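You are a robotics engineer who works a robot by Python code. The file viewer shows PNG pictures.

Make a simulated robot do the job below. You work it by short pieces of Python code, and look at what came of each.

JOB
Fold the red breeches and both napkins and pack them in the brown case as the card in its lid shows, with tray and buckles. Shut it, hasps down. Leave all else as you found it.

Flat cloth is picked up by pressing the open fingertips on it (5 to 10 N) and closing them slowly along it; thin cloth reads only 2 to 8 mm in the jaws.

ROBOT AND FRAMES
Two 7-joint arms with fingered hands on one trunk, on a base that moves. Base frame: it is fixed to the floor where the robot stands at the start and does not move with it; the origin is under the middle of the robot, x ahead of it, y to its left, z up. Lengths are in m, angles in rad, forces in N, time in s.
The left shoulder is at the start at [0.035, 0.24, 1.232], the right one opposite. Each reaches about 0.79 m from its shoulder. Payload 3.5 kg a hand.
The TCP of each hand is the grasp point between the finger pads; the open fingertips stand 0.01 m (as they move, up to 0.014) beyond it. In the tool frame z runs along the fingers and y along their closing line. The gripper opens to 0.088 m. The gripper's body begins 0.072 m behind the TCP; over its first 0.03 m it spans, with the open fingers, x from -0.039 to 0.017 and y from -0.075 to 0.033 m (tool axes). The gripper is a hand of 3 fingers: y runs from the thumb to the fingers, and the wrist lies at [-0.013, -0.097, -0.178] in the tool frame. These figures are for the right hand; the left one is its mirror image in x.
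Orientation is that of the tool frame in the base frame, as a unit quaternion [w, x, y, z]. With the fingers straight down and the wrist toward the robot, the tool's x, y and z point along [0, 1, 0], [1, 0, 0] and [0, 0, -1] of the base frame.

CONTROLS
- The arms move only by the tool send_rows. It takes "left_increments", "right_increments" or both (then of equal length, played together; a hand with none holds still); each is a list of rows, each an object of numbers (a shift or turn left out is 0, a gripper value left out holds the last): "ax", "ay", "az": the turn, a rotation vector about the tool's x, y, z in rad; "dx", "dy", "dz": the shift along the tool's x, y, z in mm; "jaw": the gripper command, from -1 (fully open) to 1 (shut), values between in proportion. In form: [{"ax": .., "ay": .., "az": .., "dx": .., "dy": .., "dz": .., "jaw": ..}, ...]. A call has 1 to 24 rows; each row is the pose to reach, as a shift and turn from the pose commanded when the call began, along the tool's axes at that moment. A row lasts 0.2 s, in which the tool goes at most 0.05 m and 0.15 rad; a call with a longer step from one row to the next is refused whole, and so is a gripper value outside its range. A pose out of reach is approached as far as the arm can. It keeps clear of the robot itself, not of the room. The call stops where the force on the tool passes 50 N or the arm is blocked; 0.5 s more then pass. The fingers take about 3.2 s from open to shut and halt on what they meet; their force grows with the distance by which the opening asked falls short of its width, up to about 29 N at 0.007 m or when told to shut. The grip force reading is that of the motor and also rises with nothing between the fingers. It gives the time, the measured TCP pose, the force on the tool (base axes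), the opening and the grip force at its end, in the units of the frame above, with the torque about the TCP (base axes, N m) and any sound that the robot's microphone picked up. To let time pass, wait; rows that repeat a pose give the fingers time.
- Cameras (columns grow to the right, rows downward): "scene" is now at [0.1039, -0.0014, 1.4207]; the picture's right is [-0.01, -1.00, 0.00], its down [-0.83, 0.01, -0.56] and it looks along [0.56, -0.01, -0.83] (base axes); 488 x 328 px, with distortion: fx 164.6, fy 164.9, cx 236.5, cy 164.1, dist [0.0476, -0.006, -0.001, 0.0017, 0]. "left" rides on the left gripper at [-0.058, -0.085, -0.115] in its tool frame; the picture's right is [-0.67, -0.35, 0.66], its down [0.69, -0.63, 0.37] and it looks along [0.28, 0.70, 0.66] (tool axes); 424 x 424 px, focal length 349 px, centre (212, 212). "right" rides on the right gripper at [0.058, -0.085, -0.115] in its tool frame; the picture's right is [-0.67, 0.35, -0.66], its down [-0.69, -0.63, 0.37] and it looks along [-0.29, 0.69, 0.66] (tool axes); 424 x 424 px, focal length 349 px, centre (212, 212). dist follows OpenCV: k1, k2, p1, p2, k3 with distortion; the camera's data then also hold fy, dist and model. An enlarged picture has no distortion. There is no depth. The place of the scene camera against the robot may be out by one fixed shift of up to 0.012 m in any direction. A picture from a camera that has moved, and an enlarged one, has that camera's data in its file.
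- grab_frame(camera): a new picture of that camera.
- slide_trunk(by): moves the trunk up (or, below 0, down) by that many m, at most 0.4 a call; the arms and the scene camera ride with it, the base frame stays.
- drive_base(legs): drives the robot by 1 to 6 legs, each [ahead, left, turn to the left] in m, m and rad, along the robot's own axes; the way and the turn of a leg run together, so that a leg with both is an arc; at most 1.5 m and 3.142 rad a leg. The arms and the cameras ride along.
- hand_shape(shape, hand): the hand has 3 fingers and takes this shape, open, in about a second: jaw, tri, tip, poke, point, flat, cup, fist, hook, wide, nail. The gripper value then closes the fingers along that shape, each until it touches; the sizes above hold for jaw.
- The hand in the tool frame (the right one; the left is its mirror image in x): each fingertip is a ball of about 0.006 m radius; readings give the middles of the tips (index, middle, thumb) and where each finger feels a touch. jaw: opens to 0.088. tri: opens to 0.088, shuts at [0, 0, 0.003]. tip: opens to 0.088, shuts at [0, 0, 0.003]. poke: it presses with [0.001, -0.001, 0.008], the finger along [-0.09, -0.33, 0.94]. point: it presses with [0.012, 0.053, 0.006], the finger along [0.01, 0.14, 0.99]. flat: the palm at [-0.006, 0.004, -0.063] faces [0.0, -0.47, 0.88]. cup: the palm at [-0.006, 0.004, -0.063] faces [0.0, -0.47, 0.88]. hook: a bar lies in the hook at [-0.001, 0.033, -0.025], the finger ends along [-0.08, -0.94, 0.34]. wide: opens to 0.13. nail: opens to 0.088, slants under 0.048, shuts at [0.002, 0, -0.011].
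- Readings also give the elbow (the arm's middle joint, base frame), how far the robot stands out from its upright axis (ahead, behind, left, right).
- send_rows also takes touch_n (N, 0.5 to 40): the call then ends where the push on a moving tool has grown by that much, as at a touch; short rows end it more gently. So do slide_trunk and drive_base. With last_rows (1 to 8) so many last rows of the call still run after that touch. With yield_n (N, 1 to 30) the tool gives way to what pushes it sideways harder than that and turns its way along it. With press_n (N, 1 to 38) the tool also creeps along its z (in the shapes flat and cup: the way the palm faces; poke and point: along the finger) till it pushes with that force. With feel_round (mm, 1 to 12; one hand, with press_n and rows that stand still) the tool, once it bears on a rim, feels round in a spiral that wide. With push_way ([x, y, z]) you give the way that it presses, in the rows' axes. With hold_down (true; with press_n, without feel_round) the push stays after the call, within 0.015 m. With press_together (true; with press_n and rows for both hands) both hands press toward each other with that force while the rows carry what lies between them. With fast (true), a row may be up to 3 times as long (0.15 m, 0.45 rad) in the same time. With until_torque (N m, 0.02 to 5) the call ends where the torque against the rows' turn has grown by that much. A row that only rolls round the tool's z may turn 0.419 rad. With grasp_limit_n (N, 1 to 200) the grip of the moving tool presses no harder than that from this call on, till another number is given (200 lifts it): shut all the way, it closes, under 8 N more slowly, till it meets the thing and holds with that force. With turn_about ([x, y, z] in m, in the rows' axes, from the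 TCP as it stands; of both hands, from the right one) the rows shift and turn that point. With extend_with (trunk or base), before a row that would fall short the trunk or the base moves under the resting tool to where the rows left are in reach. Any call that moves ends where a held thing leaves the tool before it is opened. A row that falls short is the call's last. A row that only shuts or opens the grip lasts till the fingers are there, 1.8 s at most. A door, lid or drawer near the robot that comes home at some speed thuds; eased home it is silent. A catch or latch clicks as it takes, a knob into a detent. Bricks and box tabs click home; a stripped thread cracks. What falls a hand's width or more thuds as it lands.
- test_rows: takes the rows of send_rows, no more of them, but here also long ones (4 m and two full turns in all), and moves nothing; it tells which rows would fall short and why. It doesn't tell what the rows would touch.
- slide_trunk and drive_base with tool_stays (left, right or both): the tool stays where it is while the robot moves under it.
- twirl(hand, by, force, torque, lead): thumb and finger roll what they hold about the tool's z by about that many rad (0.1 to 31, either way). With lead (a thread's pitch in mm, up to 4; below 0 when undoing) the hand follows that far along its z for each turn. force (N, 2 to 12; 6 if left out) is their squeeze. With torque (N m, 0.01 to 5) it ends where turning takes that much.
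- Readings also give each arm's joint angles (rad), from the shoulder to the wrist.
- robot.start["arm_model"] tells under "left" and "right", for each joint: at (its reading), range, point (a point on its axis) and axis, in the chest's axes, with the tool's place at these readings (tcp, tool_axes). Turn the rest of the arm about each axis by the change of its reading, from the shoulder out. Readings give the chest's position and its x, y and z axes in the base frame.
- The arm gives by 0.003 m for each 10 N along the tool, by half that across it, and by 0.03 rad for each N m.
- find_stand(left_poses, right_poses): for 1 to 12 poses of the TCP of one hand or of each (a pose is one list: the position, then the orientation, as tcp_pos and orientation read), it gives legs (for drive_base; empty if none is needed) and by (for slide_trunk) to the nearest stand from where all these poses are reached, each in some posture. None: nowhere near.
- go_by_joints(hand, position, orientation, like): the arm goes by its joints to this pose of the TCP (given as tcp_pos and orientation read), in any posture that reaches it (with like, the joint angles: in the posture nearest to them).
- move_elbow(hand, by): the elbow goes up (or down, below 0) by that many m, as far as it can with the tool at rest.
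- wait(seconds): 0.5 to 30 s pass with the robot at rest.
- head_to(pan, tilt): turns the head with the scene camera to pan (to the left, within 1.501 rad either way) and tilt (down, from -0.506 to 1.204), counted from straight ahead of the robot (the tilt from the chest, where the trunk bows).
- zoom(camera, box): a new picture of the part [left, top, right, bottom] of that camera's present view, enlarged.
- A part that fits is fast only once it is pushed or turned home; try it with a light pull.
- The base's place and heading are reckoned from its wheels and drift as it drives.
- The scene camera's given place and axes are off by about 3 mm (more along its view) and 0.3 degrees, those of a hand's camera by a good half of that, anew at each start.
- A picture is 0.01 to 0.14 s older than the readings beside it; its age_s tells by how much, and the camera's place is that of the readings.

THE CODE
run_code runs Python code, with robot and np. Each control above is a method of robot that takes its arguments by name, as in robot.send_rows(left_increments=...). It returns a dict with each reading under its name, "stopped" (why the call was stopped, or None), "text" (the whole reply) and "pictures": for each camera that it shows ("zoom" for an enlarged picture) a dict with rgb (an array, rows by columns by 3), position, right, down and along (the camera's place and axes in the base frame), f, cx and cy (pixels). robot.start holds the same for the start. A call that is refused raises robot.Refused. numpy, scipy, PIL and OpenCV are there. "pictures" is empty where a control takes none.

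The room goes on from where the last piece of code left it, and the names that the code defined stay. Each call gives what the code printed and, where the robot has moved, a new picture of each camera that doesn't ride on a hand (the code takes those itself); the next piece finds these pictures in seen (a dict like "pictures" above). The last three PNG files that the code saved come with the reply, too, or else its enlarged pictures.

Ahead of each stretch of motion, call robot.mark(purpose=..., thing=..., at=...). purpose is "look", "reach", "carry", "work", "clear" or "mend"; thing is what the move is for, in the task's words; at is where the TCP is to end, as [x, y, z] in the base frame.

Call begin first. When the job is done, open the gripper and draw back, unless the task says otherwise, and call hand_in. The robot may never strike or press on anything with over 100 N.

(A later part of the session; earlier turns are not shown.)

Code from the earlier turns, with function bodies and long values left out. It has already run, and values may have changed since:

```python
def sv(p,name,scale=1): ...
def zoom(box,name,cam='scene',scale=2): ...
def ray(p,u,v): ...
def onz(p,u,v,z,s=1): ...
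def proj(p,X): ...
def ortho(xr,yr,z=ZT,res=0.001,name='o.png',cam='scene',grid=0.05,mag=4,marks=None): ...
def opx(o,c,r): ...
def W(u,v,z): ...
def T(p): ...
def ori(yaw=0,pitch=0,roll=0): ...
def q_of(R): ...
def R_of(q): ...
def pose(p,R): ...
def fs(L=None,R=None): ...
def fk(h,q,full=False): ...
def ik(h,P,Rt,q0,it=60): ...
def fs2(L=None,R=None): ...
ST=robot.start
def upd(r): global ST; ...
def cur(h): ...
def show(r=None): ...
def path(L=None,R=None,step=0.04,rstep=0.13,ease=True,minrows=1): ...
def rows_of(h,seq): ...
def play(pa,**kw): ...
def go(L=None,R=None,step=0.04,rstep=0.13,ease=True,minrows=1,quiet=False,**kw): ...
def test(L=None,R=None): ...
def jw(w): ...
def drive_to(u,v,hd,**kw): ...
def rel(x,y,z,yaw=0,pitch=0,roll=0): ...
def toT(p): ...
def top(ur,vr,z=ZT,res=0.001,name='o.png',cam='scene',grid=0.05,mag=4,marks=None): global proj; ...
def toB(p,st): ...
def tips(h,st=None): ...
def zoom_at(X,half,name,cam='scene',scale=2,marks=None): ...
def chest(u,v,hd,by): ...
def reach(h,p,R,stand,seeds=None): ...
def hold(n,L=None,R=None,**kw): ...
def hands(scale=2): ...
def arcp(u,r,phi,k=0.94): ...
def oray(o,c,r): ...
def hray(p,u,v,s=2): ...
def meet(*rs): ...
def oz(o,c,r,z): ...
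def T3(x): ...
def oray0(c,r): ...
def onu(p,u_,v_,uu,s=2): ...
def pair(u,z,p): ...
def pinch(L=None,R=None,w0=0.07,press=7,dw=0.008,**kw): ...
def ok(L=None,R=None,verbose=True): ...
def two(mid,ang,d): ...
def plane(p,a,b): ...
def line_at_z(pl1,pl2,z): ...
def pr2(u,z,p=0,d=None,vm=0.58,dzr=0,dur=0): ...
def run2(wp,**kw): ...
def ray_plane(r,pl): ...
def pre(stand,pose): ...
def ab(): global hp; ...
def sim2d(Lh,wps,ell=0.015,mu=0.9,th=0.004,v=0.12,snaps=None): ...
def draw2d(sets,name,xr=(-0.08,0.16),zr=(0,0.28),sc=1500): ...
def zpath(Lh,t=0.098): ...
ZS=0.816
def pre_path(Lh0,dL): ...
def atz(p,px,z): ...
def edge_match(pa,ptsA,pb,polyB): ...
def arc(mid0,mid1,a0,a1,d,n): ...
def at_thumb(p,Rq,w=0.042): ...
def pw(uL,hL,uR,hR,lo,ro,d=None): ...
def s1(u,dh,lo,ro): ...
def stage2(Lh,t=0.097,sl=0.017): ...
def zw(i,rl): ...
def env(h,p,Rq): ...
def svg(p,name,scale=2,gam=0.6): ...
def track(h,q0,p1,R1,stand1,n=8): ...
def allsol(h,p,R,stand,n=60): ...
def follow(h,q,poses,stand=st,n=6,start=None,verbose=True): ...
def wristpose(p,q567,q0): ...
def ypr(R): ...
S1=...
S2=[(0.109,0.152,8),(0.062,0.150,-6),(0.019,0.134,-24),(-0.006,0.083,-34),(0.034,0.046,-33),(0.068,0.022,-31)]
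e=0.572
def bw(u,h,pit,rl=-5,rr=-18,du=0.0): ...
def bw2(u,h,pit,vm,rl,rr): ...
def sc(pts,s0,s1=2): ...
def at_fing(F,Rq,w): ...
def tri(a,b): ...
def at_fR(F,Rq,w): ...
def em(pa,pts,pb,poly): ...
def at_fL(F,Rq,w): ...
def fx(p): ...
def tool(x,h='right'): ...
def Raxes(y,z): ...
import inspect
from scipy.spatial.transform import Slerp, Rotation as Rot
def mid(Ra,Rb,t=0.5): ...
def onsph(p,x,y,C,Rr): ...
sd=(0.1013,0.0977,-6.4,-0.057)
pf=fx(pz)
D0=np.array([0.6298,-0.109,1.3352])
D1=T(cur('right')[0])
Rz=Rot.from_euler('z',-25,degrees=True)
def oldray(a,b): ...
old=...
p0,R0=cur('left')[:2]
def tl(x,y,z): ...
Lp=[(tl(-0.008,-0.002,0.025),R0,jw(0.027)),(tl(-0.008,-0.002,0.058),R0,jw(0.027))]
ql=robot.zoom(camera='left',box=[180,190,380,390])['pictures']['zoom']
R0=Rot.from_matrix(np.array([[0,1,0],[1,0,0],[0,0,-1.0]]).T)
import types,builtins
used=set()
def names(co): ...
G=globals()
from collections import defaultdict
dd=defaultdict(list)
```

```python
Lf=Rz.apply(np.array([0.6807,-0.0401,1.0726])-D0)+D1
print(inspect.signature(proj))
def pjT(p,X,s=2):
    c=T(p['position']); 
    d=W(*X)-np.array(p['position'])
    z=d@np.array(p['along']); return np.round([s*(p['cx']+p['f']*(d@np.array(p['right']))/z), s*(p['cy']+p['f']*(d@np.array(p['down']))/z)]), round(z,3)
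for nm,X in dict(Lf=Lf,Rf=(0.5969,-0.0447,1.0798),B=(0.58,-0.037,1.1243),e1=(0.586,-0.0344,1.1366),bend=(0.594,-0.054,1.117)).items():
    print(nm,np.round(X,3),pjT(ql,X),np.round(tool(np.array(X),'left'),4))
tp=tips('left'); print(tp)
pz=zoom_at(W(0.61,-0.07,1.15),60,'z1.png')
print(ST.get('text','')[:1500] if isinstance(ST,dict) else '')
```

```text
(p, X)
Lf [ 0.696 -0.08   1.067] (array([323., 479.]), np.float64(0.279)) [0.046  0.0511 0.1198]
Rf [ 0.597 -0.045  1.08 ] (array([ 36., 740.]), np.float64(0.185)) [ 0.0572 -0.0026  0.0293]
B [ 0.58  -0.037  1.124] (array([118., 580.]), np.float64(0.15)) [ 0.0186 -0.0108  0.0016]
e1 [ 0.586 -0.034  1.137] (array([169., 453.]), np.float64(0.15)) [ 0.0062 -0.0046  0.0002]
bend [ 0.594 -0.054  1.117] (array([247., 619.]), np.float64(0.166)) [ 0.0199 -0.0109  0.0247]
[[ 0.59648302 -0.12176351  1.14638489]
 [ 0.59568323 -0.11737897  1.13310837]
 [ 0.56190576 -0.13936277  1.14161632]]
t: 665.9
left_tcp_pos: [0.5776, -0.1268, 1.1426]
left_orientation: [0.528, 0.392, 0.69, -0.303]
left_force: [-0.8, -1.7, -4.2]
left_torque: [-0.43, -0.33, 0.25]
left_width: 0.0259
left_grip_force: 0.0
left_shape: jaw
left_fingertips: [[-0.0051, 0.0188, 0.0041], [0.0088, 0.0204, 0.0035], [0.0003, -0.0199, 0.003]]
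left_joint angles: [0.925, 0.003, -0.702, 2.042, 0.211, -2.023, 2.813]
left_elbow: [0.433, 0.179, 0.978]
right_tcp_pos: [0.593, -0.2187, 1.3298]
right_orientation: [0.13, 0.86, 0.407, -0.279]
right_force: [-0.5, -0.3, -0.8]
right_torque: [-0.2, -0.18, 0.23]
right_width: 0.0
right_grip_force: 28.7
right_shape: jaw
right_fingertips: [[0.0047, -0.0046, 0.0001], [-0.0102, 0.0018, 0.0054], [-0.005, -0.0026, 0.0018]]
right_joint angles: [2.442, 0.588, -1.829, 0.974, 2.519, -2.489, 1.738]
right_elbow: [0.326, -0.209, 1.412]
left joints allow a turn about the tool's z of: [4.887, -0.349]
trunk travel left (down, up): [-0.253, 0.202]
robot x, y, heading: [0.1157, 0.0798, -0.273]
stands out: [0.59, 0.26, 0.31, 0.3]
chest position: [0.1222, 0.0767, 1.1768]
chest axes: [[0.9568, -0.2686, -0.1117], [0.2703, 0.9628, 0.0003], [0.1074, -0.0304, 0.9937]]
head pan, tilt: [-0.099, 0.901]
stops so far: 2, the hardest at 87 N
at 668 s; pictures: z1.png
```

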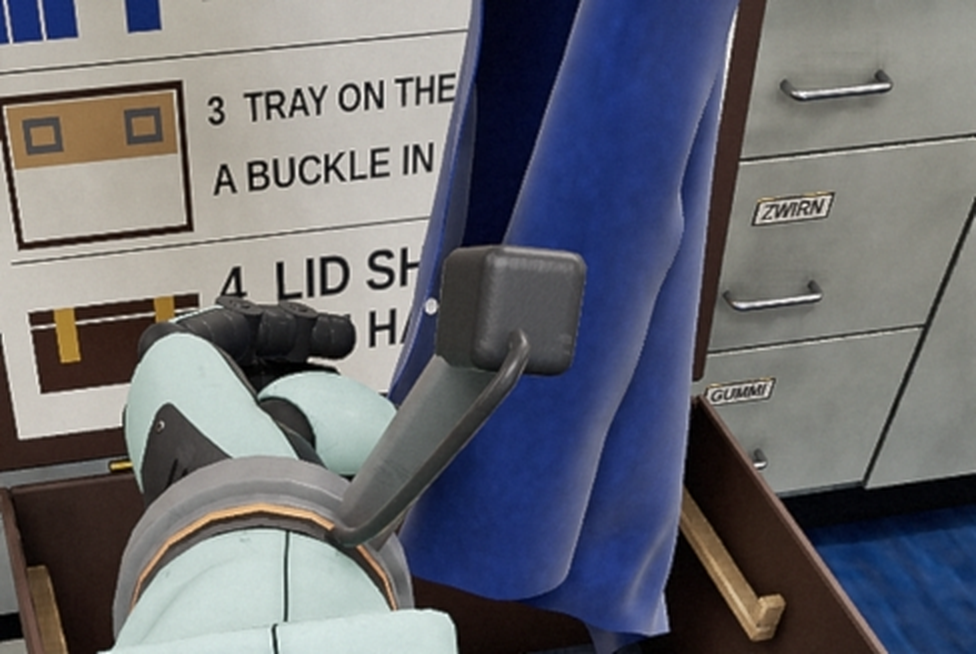

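```python
qo=dict(robot.zoom(camera='left',box=[254,220,424,390])['pictures']['zoom'])
qo['position']=W(0.4284,0.0329,1.2369)
print({k:(np.round(v,3) if k!='rgb' else v.shape) for k,v in qo.items() if k in('f','cx','cy','right','along','rgb')})
for nm,(a,b) in dict(Rf=((27,753),(12,815)),Lf=((199,430),(251,455))).items():
    m=meet(hray(qo,*a),hray(ql,*b)); print(nm,np.round(m[0],4),m[1],np.round(tool(m[0],'left'),4))
polyB=[(258,480),(300,464),(340,440),(400,400),(450,362),(510,312),(580,245),(650,175),(720,108),(780,50),(830,5)]
for a in [(222,472),(260,445),(300,428),(380,393),(450,347),(530,290),(600,235),(660,183)]:
    o,d=hray(qo,*a)
    best=None
    for t in np.arange(0.12,0.32,0.001):
        X=o+d*t; px,_=pjT(ql,X)
        P_=np.array(polyB,float)
        dm=min(np.linalg.norm(px-(P_[i]+np.clip((px-P_[i])@(P_[i+1]-P_[i])/np.sum((P_[i+1]-P_[i])**2),0,1)*(P_[i+1]-P_[i]))) for i in range(len(P_)-1))
        if best is None or dm<best[0]: best=(dm,t,X,px)
    print(a,round(best[0],1),round(best[1],3),np.round(best[2],4),best[3],np.round(tool(best[2],'left'),4))
o,d=hray(qo,181,587)
for t in (0.2,0.21,0.22,0.23,0.24): print(t,np.round(o+d*t,3),pjT(ql,o+d*t)[0],np.round(tool(o+d*t,'left'),4))
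o,d=hray(qo,280,622)
for t in (0.22,0.23,0.24,0.25): print(t,np.round(o+d*t,3),pjT(ql,o+d*t)[0],np.round(tool(o+d*t,'left'),4))
```

```text
{'right': array([ 0.11, -0.87,  0.48]), 'along': array([ 0.885, -0.134, -0.446]), 'f': np.float64(871.2), 'cx': np.float64(-104.8), 'cy': np.float64(-20.0), 'rgb': (424, 424, 3)}
Rf [ 0.5875 -0.0433  1.0817] [0.0031, 0.0031] [ 0.0572 -0.0089  0.0219]
Lf [ 0.6551 -0.0562  1.0931] [0.0009, 0.0009] [0.0322 0.0347 0.0703]
(222, 472) 1.0 0.268 [ 0.6404 -0.0565  1.0995] [258. 481.] [0.0285 0.0232 0.0598]
(260, 445) 0.5 0.285 [ 0.6566 -0.0647  1.0968] [311. 458.] [0.0268 0.0303 0.0766]
(300, 428) 0.3 0.276 [ 0.651  -0.0649  1.1064] [341. 439.] [0.0184 0.0259 0.0708]
(380, 393) 0.2 0.259 [ 0.6402 -0.0648  1.1243] [401. 399.] [0.003  0.0176 0.0594]
(450, 347) 0.1 0.253 [ 0.6384 -0.0664  1.1367] [463. 351.] [-0.0091  0.0152  0.0563]
(530, 290) 0.0 0.246 [ 0.6359 -0.0674  1.1509] [533. 290.] [-0.0225  0.0125  0.0518]
(600, 235) 0.0 0.24 [ 0.6335 -0.0676  1.1631] [594. 231.] [-0.0339  0.0105  0.0473]
(660, 183) 0.0 0.237 [ 0.6331 -0.0681  1.173 ] [649. 176.] [-0.0435  0.0098  0.0448]
0.2 [ 0.579 -0.036  1.124] [106. 581.] [ 0.0188 -0.0109 -0.    ]
0.21 [ 0.586 -0.039  1.119] [127. 583.] [ 0.0223 -0.0073  0.0086]
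0.22 [ 0.594 -0.043  1.113] [146. 586.] [ 0.0258 -0.0037  0.0173]
0.23 [ 0.601 -0.046  1.108] [163. 588.] [ 0.0293 -0.0001  0.0259]
0.24 [ 0.609 -0.05   1.102] [178. 590.] [0.0328 0.0035 0.0346]
0.22 [ 0.592 -0.053  1.118] [241. 621.] [ 0.0196 -0.0116  0.0227]
0.23 [ 0.6   -0.057  1.112] [257. 623.] [ 0.0228 -0.0084  0.0316]
0.24 [ 0.607 -0.061  1.107] [272. 624.] [ 0.026  -0.0051  0.0405]
0.25 [ 0.615 -0.065  1.102] [285. 626.] [ 0.0292 -0.0019  0.0494]
at 668 s; pictures: 1708_zoom.png
```

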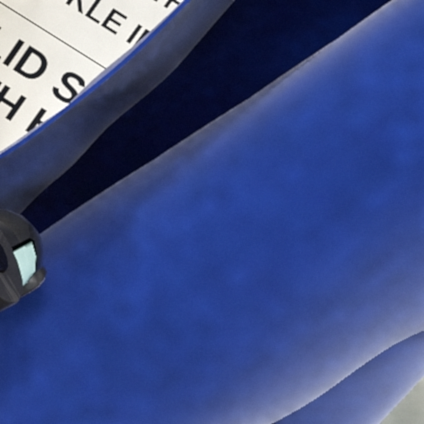

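```python
qr=robot.zoom(camera='right',box=[0,130,212,342])['pictures']['zoom']; svg(qr,'z1.png',2,0.6)
ql2=robot.zoom(camera='left',box=[212,100,424,312])['pictures']['zoom']; svg(ql2,'z2.png',2,0.6)
ps_=robot.zoom(camera='scene',box=[225,0,315,60])['pictures']['zoom']; svg(ps_,'z3.png',2,0.6)
```

```text
at 668 s; pictures: z1.png, z2.png, z3.png
```

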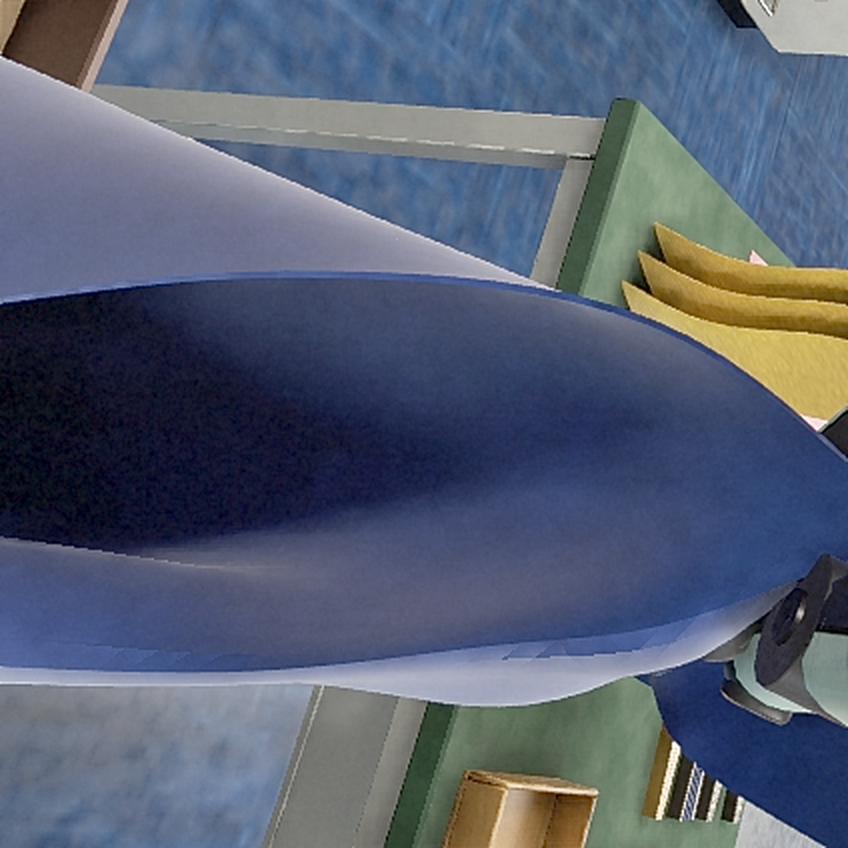

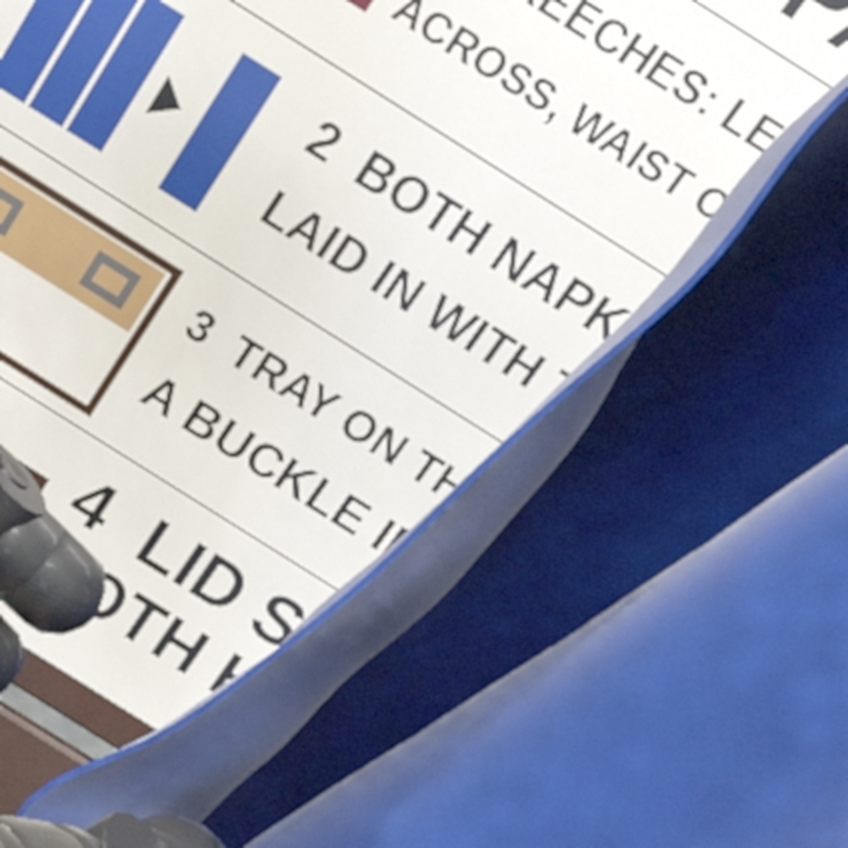

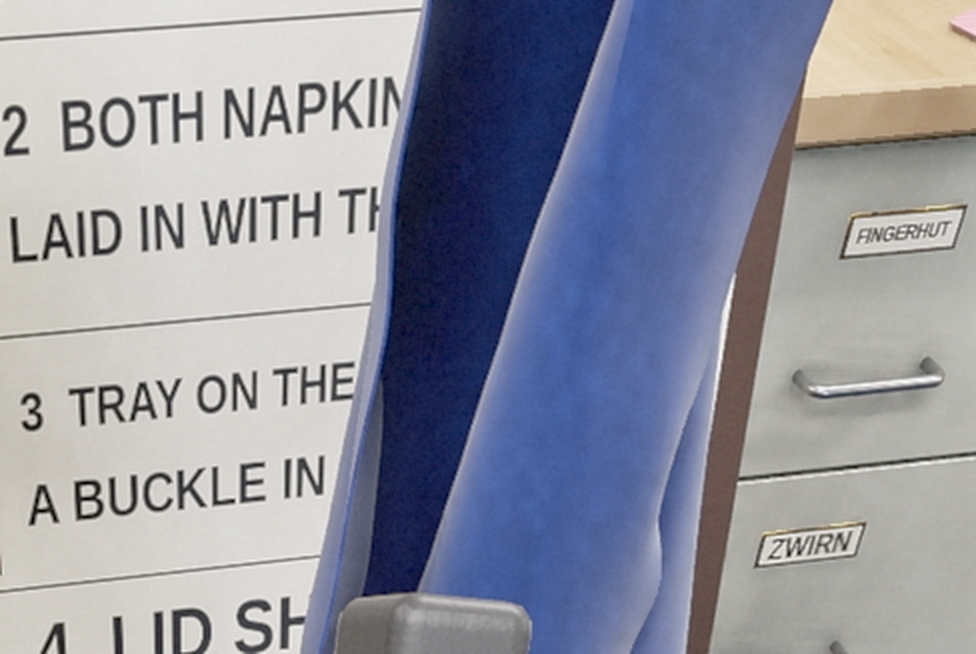

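```python
r=robot.wait(seconds=2.0); upd(r)
qr=robot.zoom(camera='right',box=[0,130,212,342])['pictures']['zoom']; svg(qr,'z1.png',2,0.6)
ql2=robot.zoom(camera='left',box=[164,110,424,370])['pictures']['zoom']; svg(ql2,'z2.png',2,0.6)
ps_=robot.zoom(camera='scene',box=[210,0,345,90])['pictures']['zoom']; svg(ps_,'z3.png',2,0.6)
```

```text
at 671 s; pictures: scene, z1.png, z2.png, z3.png
```

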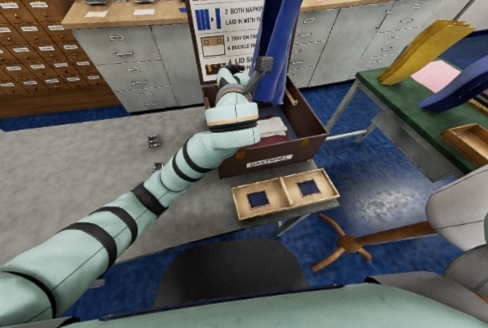

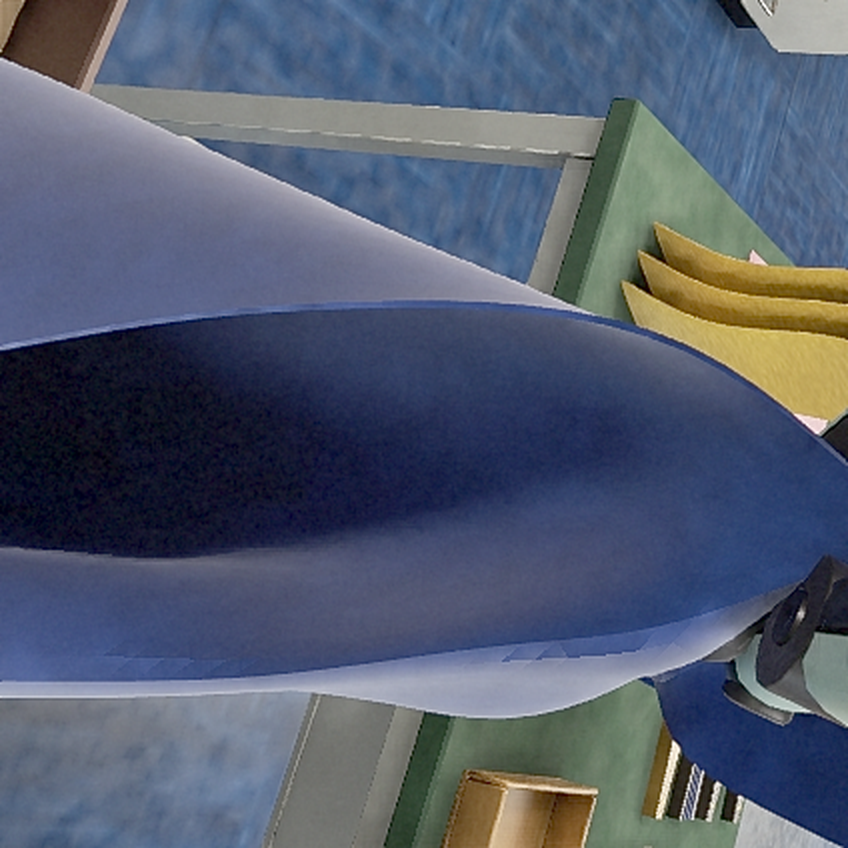

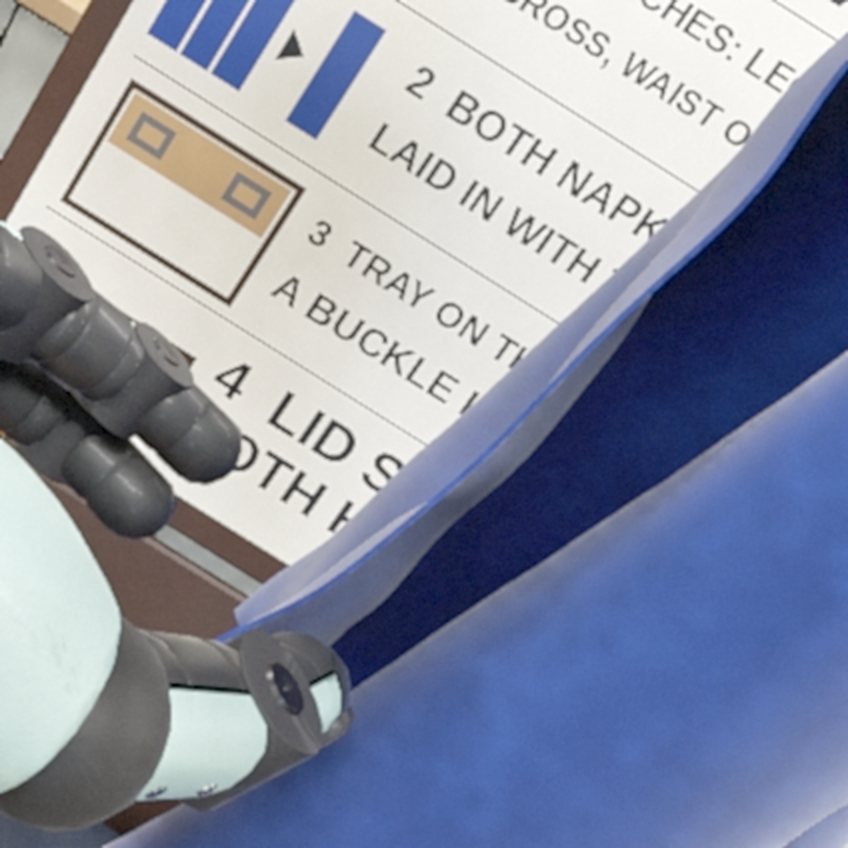

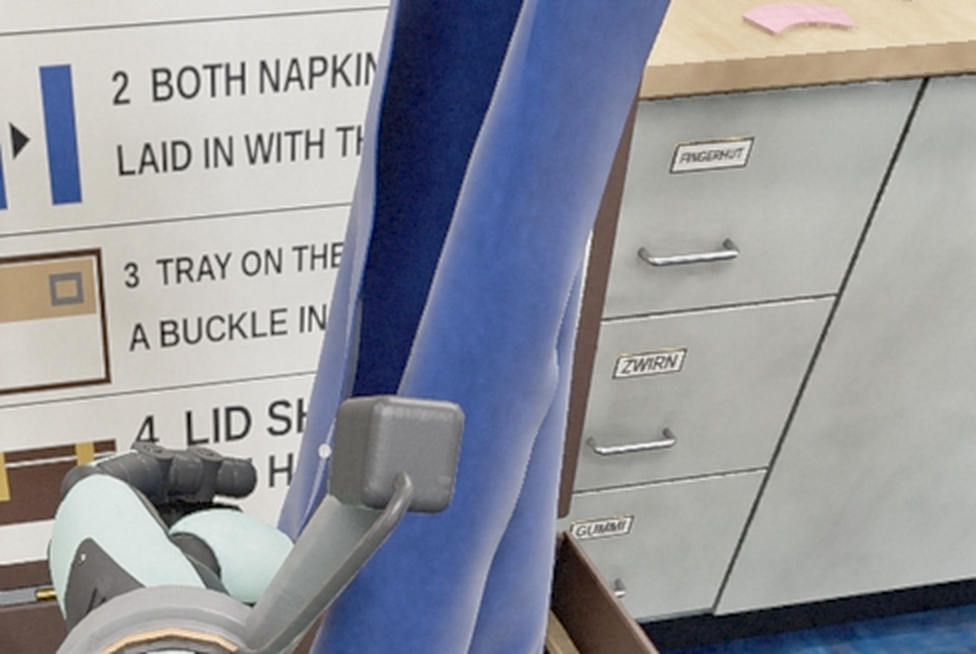

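```python
def match(pa,ptsA,pb,poly,t0=0.05,t1=0.6):
    P_=np.array(poly,float); out=[]
    for a in ptsA:
        o,d=hray(pa,*a); best=None
        for t in np.arange(t0,t1,0.0005):
            X=o+d*t; px,zz=pjT(pb,X)
            if zz<=0: continue
            dm=min(np.linalg.norm(px-(P_[i]+np.clip((px-P_[i])@(P_[i+1]-P_[i])/np.sum((P_[i+1]-P_[i])**2),0,1)*(P_[i+1]-P_[i]))) for i in range(len(P_)-1))
            if best is None or dm<best[0]: best=(dm,t,X,px)
        print(a,round(best[0],1),round(best[1],3),np.round(best[2],4),best[3],'tool',np.round(tool(best[2],'left'),4)); out.append(best[2])
    return out
eR_=[(0,350),(100,330),(200,313),(300,304),(400,302),(500,305),(600,320),(700,355)]
eL_=[(218,640),(280,610),(340,570),(430,503),(500,445),(570,372),(650,295),(720,232),(790,155),(848,65)]
eS_=[(402,0),(378,130),(372,240),(358,300),(345,380)]
_=match(qr,eR_[:4],ql2,eL_,0.08,0.3)
print()
_=match(qr,eR_[:4],fx(ps_),eS_,0.08,0.3)
print()
_=match(ql2,eL_[5:],fx(ps_),eS_,0.1,0.3)
```

```text
(0, 350) 215.1 0.188 [ 0.6276 -0.0909  1.2403] [1057.  116.] tool [-0.1116 -0.0092  0.0405]
(100, 330) 272.4 0.191 [ 0.6335 -0.0989  1.2444] [1116.  114.] tool [-0.1182 -0.0098  0.049 ]
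(200, 313) 335.4 0.197 [ 0.6401 -0.1095  1.247 ] [1177.  130.] tool [-0.1239 -0.0116  0.0603]
(300, 304) 409.8 0.202 [ 0.6461 -0.1201  1.2518] [1252.  134.] tool [-0.1316 -0.0139  0.0706]

(0, 350) 40.9 0.168 [ 0.6252 -0.0787  1.2565] [440. -15.] tool [-0.1245 -0.0034  0.0257]
(100, 330) 72.5 0.173 [ 0.6309 -0.0879  1.2577] [468. -30.] tool [-0.1284 -0.0048  0.0357]
(200, 313) 108.7 0.181 [ 0.6373 -0.0989  1.2586] [501. -45.] tool [-0.1325 -0.007   0.0476]
(300, 304) 152.1 0.189 [ 0.6434 -0.111   1.2607] [539. -66.] tool [-0.138  -0.0101  0.0599]

(570, 372) 0.0 0.168 [ 0.6174 -0.0626  1.1826] [353. 331.] tool [-0.0486  0.0013  0.0281]
(650, 295) 0.1 0.158 [ 0.611  -0.0618  1.1987] [363. 279.] tool [-0.0629 -0.0032  0.0194]
(720, 232) 0.0 0.15 [ 0.6048 -0.0611  1.2105] [372. 240.] tool [-0.0732 -0.0076  0.0119]
(790, 155) 0.0 0.264 [ 0.7138 -0.0986  1.2154] [390.  65.] tool [-0.1037  0.0521  0.1059]
(848, 65) 0.0 0.155 [ 0.6116 -0.0618  1.2324] [378. 130.] tool [-0.0956 -0.0028  0.011 ]
at 671 s; pictures: none, as the robot has not moved
```

```python
def rayz(p,x,y,zs,h='left'):
    o,d=hray(p,x,y); a=tool(o,h); b=tool(o+d,h)-a
    return [np.round(a+b*((z-a[2])/b[2]),4).tolist() for z in zs]
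for nm,xy in dict(edge0=(218,640),edge1=(280,610),edge2=(340,570),edge3=(430,503),in1=(340,635),in2=(410,570),bul0=(105,847),bul1=(355,692),bul2=(450,635),bul3=(560,560)).items():
    print(nm,rayz(ql2,*xy,(0.01,0.02,0.03,0.045)))
bS_=[(522,0),(490,90),(455,200),(425,310),(398,400)]
_=match(ql2,[(560,560),(650,495),(750,422),(845,350)],fx(ps_),bS_,0.1,0.3)
```

```text
edge0 [[0.0094, -0.0049, 0.01], [0.0148, 0.0015, 0.02], [0.0202, 0.0078, 0.03], [0.0283, 0.0174, 0.045]]
edge1 [[-0.0011, -0.0078, 0.01], [0.0035, -0.0017, 0.02], [0.0081, 0.0045, 0.03], [0.015, 0.0137, 0.045]]
edge2 [[-0.0114, -0.0092, 0.01], [-0.0076, -0.0032, 0.02], [-0.0038, 0.0028, 0.03], [0.0018, 0.0119, 0.045]]
edge3 [[-0.0264, -0.0105, 0.01], [-0.0238, -0.0046, 0.02], [-0.0212, 0.0014, 0.03], [-0.0174, 0.0102, 0.045]]
in1 [[-0.0068, -0.0163, 0.01], [-0.0027, -0.0108, 0.02], [0.0014, -0.0053, 0.03], [0.0076, 0.0029, 0.045]]
in2 [[-0.0193, -0.0157, 0.01], [-0.0162, -0.0102, 0.02], [-0.0131, -0.0047, 0.03], [-0.0084, 0.0036, 0.045]]
bul0 [[0.0392, -0.0176, 0.01], [0.047, -0.0122, 0.02], [0.0548, -0.0068, 0.03], [0.0665, 0.0012, 0.045]]
bul1 [[-0.0048, -0.0234, 0.01], [-0.0005, -0.0185, 0.02], [0.0038, -0.0136, 0.03], [0.0102, -0.0062, 0.045]]
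bul2 [[-0.0191, -0.0255, 0.01], [-0.0159, -0.0208, 0.02], [-0.0128, -0.016, 0.03], [-0.0081, -0.0089, 0.045]]
bul3 [[-0.0349, -0.0269, 0.01], [-0.033, -0.0223, 0.02], [-0.0312, -0.0176, 0.03], [-0.0283, -0.0107, 0.045]]
(560, 560) 7.8 0.243 [ 0.6686 -0.1021  1.1335] [403. 406.] tool [-0.0177  0.0155  0.1018]
(650, 495) 0.0 0.169 [ 0.61   -0.0794  1.1764] [410. 360.] tool [-0.0447 -0.0151  0.0376]
(750, 422) 0.0 0.168 [ 0.6119 -0.083   1.1916] [428. 299.] tool [-0.0604 -0.016   0.0375]
(845, 350) 0.0 0.164 [ 0.6099 -0.0841  1.206 ] [443. 244.] tool [-0.0742 -0.0184  0.0333]
at 671 s; pictures: none, as the robot has not moved
```

```python
pg,Rg=cur('left')[:2]
def tl(x,y,z): return pg+Rg.apply([x,y,z])
j17=jw(0.017)
Lp=[(tl(0.0,0.008,0.012),Rg,j17),(tl(0.003,0.010,0.033),Rg,j17),(tl(0.010,0.011,0.047),Rg,j17)]
robot.mark(purpose='mend',thing='blue napkin',at=[float(x) for x in Lp[-1][0]])
r=go(L=Lp,step=0.008)
ab()
ql=robot.zoom(camera='left',box=[140,170,360,390])['pictures']['zoom']
svg(ql,'z2.png',2,0.55)
```

```text
t 673.5 stopped: None
  left T [ 0.6269 -0.0586  1.1213] ypr [ 40.4  -0.6 -75.1] F [-0.5, -1.7, -2.9] w 0.016 g 0.1 elb [0.41 0.25 0.99] q [ 0.99  0.04 -0.73  1.85  0.17 -1.86  2.86]
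  right T [ 0.6206 -0.121   1.3297] ypr [-30.   -0.2 -35.9] F [-0.4, -0.3, -1.1] w 0.0 g 29.9 elb [ 0.36 -0.15  1.41] q [ 2.44  0.59 -1.83  0.97  2.52 -2.49  1.74]
  base [0.1014 0.0974] -6.4 chest [0.1086 0.0952 1.1765] bow 0.112 trunk [-0.253, 0.202] out [0.59, 0.26, 0.31, 0.3]
  > left joints allow a turn about the tool's z of: [4.712, -0.349]
  > stops so far: 2, the hardest at 87 N
at 674 s; pictures: scene, ab.png, z2.png
```

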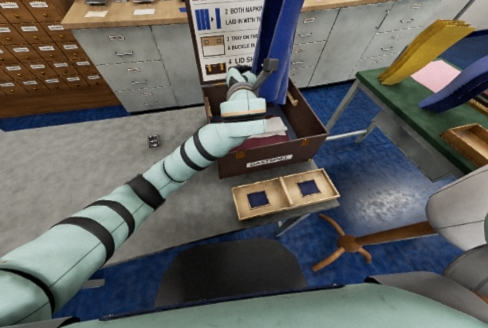

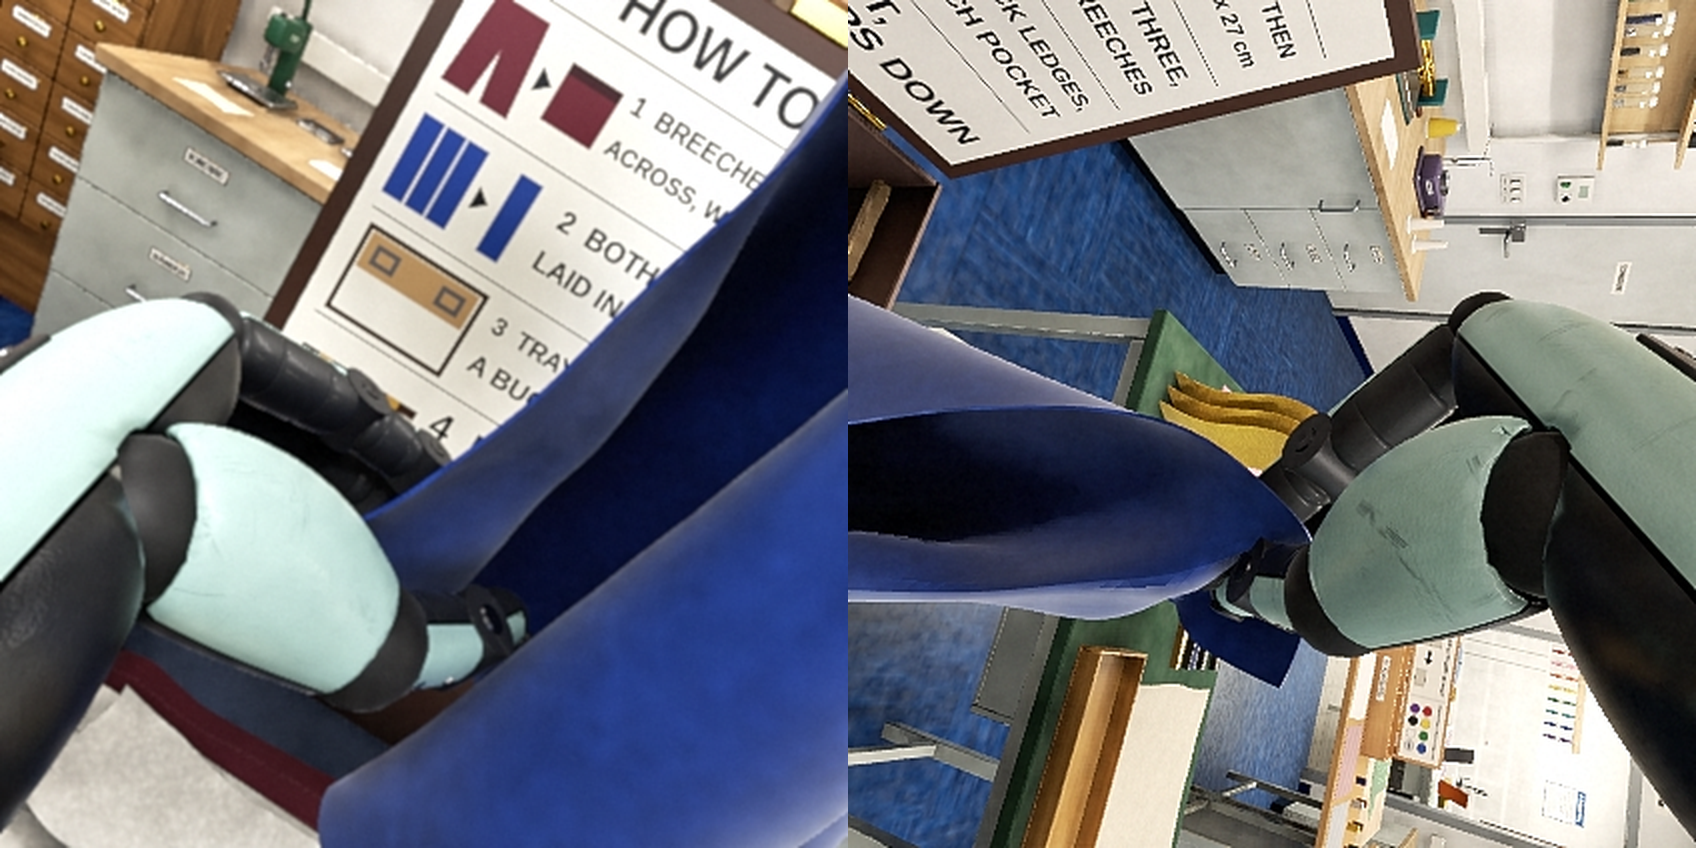

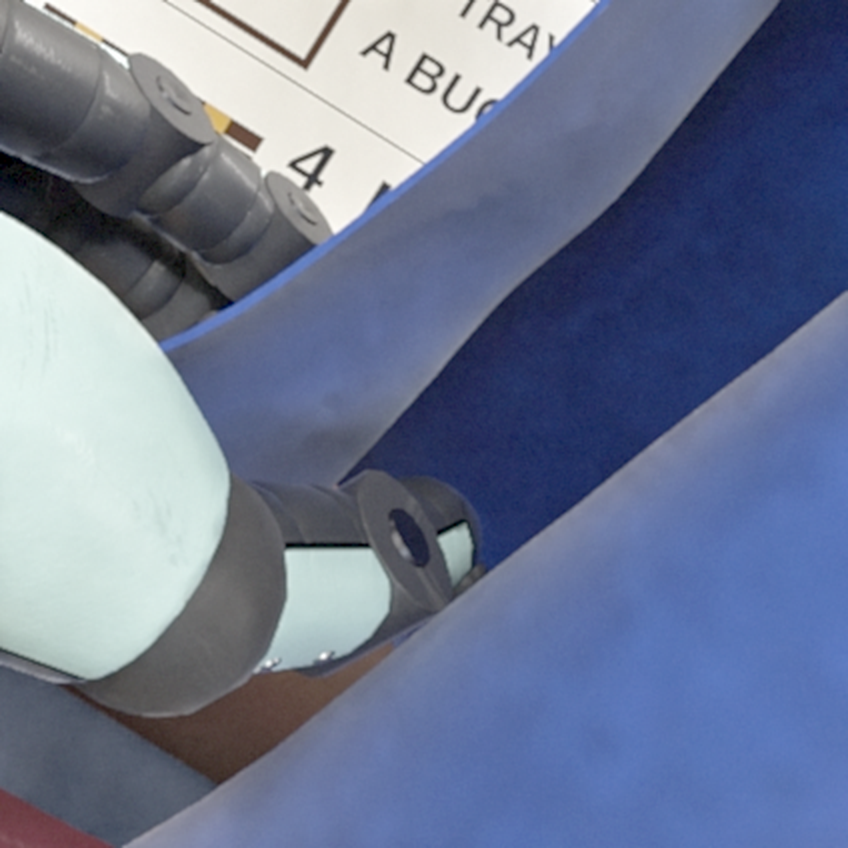

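```python
def rayy(p,x,y,ys,h='left'):
    o,d=hray(p,x,y); a=tool(o,h); b=tool(o+d,h)-a
    return [np.round(a+b*((z-a[1])/b[1]),4).tolist() for z in ys]
for nm,xy in dict(e0=(165,347),e1=(250,300),e2=(370,212),e3=(500,105),sl=(410,637),sl2=(330,672),inn=(340,483)).items():
    print(nm,rayy(ql,*xy,(-0.006,0,0.006)))
```

```text
e0 [[-0.0046, -0.006, -0.0336], [-0.0005, 0.0, -0.0274], [0.0036, 0.006, -0.0212]]
e1 [[-0.0127, -0.006, -0.03], [-0.0093, 0.0, -0.0236], [-0.0058, 0.006, -0.0172]]
e2 [[-0.0262, -0.006, -0.0272], [-0.0237, 0.0, -0.0205], [-0.0213, 0.006, -0.0138]]
e3 [[-0.0411, -0.006, -0.0252], [-0.0398, 0.0, -0.0184], [-0.0385, 0.006, -0.0116]]
sl [[0.0245, -0.006, 0.0388], [0.0308, 0.0, 0.0505], [0.0371, 0.006, 0.0622]]
sl2 [[0.0339, -0.006, 0.032], [0.0409, 0.0, 0.0432], [0.048, 0.006, 0.0544]]
inn [[0.0039, -0.006, 0.0013], [0.0086, 0.0, 0.0102], [0.0134, 0.006, 0.019]]
at 674 s; pictures: none, as the robot has not moved
```

```python
robot.mark(purpose='reach',thing='blue napkin',at=[float(x) for x in cur('left')[0]])
r=hold(2,L=1.0)
ab()
```

```text
t 676.3 stopped: None
  left T [ 0.6272 -0.0589  1.1206] ypr [ 40.7  -0.9 -75. ] F [-0.6, -1.2, -2.8] w 0.0 g 29.3 elb [0.41 0.25 0.99] q [ 0.99  0.04 -0.74  1.85  0.17 -1.85  2.86]
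  right T [ 0.6208 -0.121   1.3295] ypr [-30.   -0.4 -35.8] F [-0.2, 0.3, -1.9] w 0.0 g 28.5 elb [ 0.36 -0.15  1.41] q [ 2.44  0.59 -1.83  0.97  2.52 -2.49  1.74]
  base [0.1014 0.0973] -6.4 chest [0.1087 0.0951 1.1765] bow 0.112 trunk [-0.253, 0.202] out [0.59, 0.26, 0.31, 0.3]
  > left_mean force: [-0.51, -1.91, -2.81]
  > right_mean force: [-0.46, -0.26, -1.19]
  > left joints allow a turn about the tool's z of: [4.712, -0.349]
  > stops so far: 2, the hardest at 87 N
at 677 s; pictures: scene, ab.png
```

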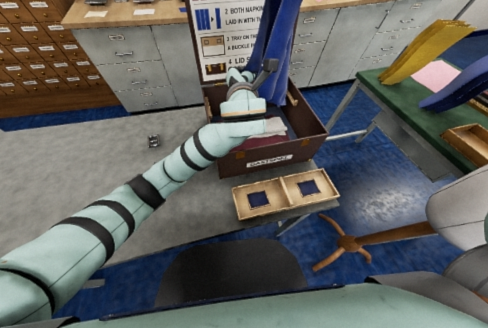

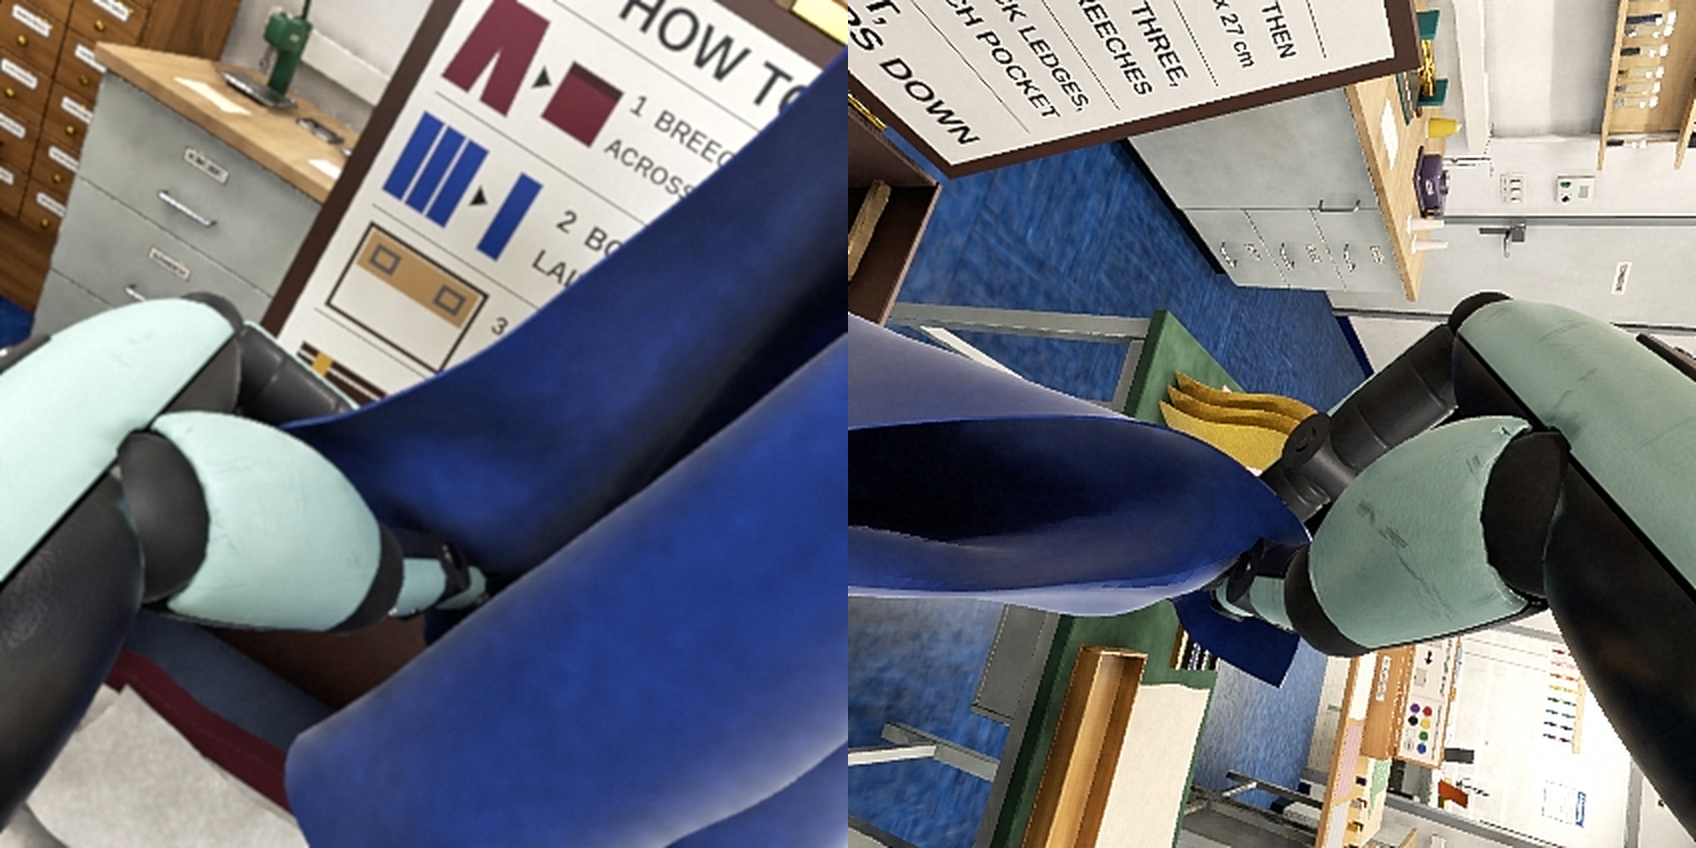

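```python
print(e,ZS)
o=bw(0.06,0.25,5); print(type(o),len(o)); 
for x_ in o: print(np.round(T(x_[0]),4),np.round(ypr(x_[1]),1))
o=bw2(0.019,0.136,-27,-0.105,0,-16)
for x_ in o: print(np.round(T(x_[0]),4),np.round(ypr(x_[1]),1))
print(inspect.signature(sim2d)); print(S1 if not callable(S1) else 'f'); print(S2 if not callable(S2) else 'f')
import dis
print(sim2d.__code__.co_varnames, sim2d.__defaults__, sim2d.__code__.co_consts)
```

```text
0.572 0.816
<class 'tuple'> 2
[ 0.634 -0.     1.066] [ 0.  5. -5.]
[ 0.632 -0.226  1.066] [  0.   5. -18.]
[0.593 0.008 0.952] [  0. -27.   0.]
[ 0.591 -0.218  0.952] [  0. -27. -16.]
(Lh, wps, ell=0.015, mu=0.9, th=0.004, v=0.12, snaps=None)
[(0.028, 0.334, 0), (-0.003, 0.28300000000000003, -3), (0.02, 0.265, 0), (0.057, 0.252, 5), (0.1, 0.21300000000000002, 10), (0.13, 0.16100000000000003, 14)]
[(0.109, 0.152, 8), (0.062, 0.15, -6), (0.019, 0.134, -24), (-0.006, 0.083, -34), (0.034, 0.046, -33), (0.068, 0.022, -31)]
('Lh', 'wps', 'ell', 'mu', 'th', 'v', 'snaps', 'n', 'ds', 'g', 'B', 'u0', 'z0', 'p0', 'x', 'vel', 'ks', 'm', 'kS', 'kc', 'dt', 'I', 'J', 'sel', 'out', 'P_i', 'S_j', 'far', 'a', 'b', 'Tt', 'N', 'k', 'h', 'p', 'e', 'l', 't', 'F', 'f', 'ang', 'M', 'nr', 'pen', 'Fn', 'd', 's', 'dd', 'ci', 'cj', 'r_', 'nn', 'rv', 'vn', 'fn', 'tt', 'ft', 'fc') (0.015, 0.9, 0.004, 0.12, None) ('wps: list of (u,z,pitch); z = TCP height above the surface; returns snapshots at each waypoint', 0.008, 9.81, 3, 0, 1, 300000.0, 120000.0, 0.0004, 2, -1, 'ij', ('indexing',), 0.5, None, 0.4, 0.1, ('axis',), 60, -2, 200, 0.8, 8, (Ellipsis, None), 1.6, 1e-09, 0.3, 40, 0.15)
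at 677 s; pictures: none, as the robot has not moved
```

```python
qL=np.array([0.99,0.04,-0.74,1.85,0.17,-1.85,2.86]); qR=np.array([2.44,0.59,-1.83,0.97,2.52,-2.49,1.74])
def swing(th,Rp_,dd=0.218,du=0.0):
    a=np.radians(th); return np.array(Rp_)+np.array([du,dd*np.sin(a),-dd*np.cos(a)])
RP=[(0.615,-0.15,1.305),(0.61,-0.18,1.265),(0.605,-0.205,1.215),(0.60,-0.22,1.16)]
RO=[ori(-15,0,-38),ori(-5,0,-38),ori(0,0,-35),ori(0,0,-28)]
ths=[33,52,72,90]
Lh=0.265
zf=[bw(-0.02,Lh+0.035,-3),bw(0.06,Lh-0.012,5),bw(0.13,Lh-0.108,14),bw(0.066,0.15,-20),bw2(-0.005,0.088,-35,-0.11,0,-16),bw2(0.066,0.029,-33,-0.11,3,-14)]
for nm,LO_ in dict(a=[ori(15,0,-66),ori(0,0,-48),ori(0,0,-27),ori(0,0,-8)],b=[ori(5,0,-72),ori(-28,0,-60),ori(-18,0,-34),ori(0,0,-8)],c=[ori(25,5,-60),ori(15,12,-42),ori(5,12,-22),ori(0,6,-6)]).items():
    print(nm)
    P=[(W(*swing(t,p_)),o_) for t,p_,o_ in zip(ths,RP,LO_)]
    follow('left',qL,P+[z[0] for z in zf],stand=sd)
print('R')
follow('right',qR,[(W(*p_),o_) for p_,o_ in zip(RP,RO)]+[z[1] for z in zf],stand=sd)
```

```text
a
[ 0.615 -0.031  1.122] [ 1.02  0.35 -0.63  2.    0.69 -1.57  2.47] err 0.0000 elb [0.44 0.34 1.02]
[ 0.61  -0.008  1.131] [ 1.19  0.51 -0.59  1.93  1.21 -1.65  2.15] err 0.0000 elb [0.47 0.37 1.08]
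[0.605 0.002 1.148] [ 1.47  0.53 -0.72  1.81  1.55 -2.01  2.24] err 0.0000 elb [0.49 0.34 1.16]
[ 0.6   -0.002  1.16 ] [ 1.72  0.47 -0.89  1.61  1.81 -2.27  2.29] err 0.0000 elb [0.49 0.3  1.22]
[ 0.554 -0.     1.116] [ 1.71  0.49 -1.    1.77  1.92 -2.3   2.47] err 0.0002 elb [0.49 0.3  1.22]
[ 0.634 -0.     1.069] [ 1.52  0.42 -0.96  1.62  1.44 -2.14  2.16] err 0.0000 elb [0.49 0.3  1.15]
[0.704 0.    0.973] [ 1.38  0.36 -1.1   1.41  0.92 -1.69  1.95] err 0.0000 elb [0.48 0.3  1.1 ]
[ 0.64  -0.     0.966] [ 1.42  0.32 -0.94  1.23  1.6  -1.93  1.81] err 0.0000 elb [0.48 0.28 1.12]
[0.569 0.003 0.904] [ 1.34  0.27 -1.01  1.23  1.81 -2.05  1.92] err 0.0002 elb [0.47 0.28 1.09]
[0.64  0.003 0.845] [ 1.41  0.02 -0.99  0.56  1.55 -1.75  1.41] err 0.0003 elb [0.45 0.2  1.09]
b
[ 0.615 -0.031  1.122] [ 1.04  0.52 -0.7   1.98  0.71 -1.15  2.37] err 0.0001 elb [0.45 0.38 1.03]
[ 0.61  -0.008  1.131] [ 1.31  0.78 -0.86  1.68  1.83 -0.82  1.23] err 0.0002 elb [0.47 0.43 1.14]
[0.605 0.002 1.148] [ 1.66  0.85 -1.08  1.78  1.65 -1.18  1.72] err 0.0000 elb [0.48 0.41 1.23]
[ 0.6   -0.002  1.16 ] [ 2.06  0.64 -1.37  1.62  1.88 -1.72  2.15] err 0.0000 elb [0.46 0.32 1.32]
[ 0.554 -0.     1.116] [ 2.06  0.63 -1.43  1.77  1.92 -1.74  2.3 ] err 0.0002 elb [0.46 0.31 1.32]
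[ 0.634 -0.     1.069] [ 1.91  0.57 -1.47  1.63  1.58 -1.63  2.19] err 0.0000 elb [0.48 0.31 1.27]
[0.704 0.    0.973] [ 1.71  0.45 -1.58  1.41  1.15 -1.43  2.18] err 0.0000 elb [0.49 0.29 1.2 ]
[ 0.64  -0.     0.966] [ 1.7   0.44 -1.43  1.24  1.84 -1.51  1.75] err 0.0001 elb [0.49 0.29 1.2 ]
[0.569 0.003 0.904] [ 1.62  0.37 -1.48  1.24  2.04 -1.6   1.79] err 0.0003 elb [0.49 0.28 1.17]
[0.64  0.003 0.845] [ 1.54  0.07 -1.46  0.56  1.96 -1.56  1.38] err 0.0003 elb [0.46 0.2  1.12]
c
[ 0.615 -0.031  1.122] [ 1.02  0.1  -0.6   1.96  0.54 -2.    2.57] err 0.0000 elb [0.42 0.27 1.  ]
[ 0.61  -0.008  1.131] [ 1.09  0.06 -0.49  1.95  0.8  -2.32  2.38] err 0.0000 elb [0.43 0.25 1.02]
[0.605 0.002 1.148] [ 1.21 -0.03 -0.35  1.85  1.09 -2.68  2.19] err 0.0001 elb [0.44 0.22 1.05]
[ 0.6   -0.002  1.16 ] [ 1.32 -0.37 -0.02  1.64  0.8  -2.83  1.73] err 0.0034 elb [0.39 0.13 1.07]
[ 0.554 -0.     1.116] [ 1.15 -0.37 -0.13  1.69  0.89 -2.83  1.79] err 0.0438 elb [0.38 0.14 1.03]
[ 0.634 -0.     1.069] [ 1.15 -0.12 -0.31  1.6   0.85 -2.49  1.72] err 0.0000 elb [0.42 0.2  1.03]
[0.704 0.    0.973] [ 1.11  0.12 -0.65  1.39  0.58 -1.8   1.62] err 0.0000 elb [0.44 0.26 1.02]
[ 0.64  -0.     0.966] [ 1.17 -0.06 -0.28  1.22  1.12 -2.36  1.67] err 0.0001 elb [0.43 0.21 1.04]
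[0.569 0.003 0.904] [ 1.02 -0.21 -0.21  1.21  1.28 -2.72  1.9 ] err 0.0001 elb [0.39 0.19 1.  ]
[0.64  0.003 0.845] [ 1.3  -0.11 -0.41  0.55  1.01 -1.91  1.35] err 0.0004 elb [0.43 0.19 1.07]
R
[ 0.615 -0.15   1.305] [ 2.35  0.83 -1.64  1.35  2.23 -2.33  1.56] err 0.0000 elb [ 0.35 -0.23  1.4 ]
[ 0.61  -0.18   1.265] [ 2.21  1.02 -1.53  1.62  2.03 -2.18  1.44] err 0.0005 elb [ 0.34 -0.29  1.37]
[ 0.605 -0.205  1.215] [ 2.06  1.17 -1.46  1.81  1.88 -2.02  1.36] err 0.0004 elb [ 0.32 -0.33  1.34]
[ 0.6  -0.22  1.16] [ 1.92  1.27 -1.43  1.91  1.77 -1.84  1.36] err 0.0003 elb [ 0.31 -0.36  1.31]
[ 0.552 -0.226  1.116] [ 1.83  1.44 -1.41  2.1   1.79 -1.69  1.41] err 0.0004 elb [ 0.27 -0.39  1.29]
[ 0.632 -0.226  1.069] [ 1.66  1.29 -1.41  1.91  1.43 -1.45  1.33] err 0.0000 elb [ 0.31 -0.38  1.26]
[ 0.702 -0.226  0.973] [ 1.44  1.1  -1.43  1.68  0.93 -1.14  1.36] err 0.0000 elb [ 0.35 -0.36  1.19]
[ 0.638 -0.226  0.966] [ 1.61  1.   -1.52  1.49  1.75 -1.58  1.21] err 0.0000 elb [ 0.37 -0.33  1.22]
[ 0.567 -0.223  0.904] [ 1.53  1.   -1.6   1.55  1.92 -1.66  1.29] err 0.0002 elb [ 0.37 -0.34  1.2 ]
[ 0.638 -0.223  0.845] [ 1.42  0.75 -1.54  1.06  1.83 -1.51  1.  ] err 0.0001 elb [ 0.4  -0.28  1.14]
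at 677 s; pictures: none, as the robot has not moved
```

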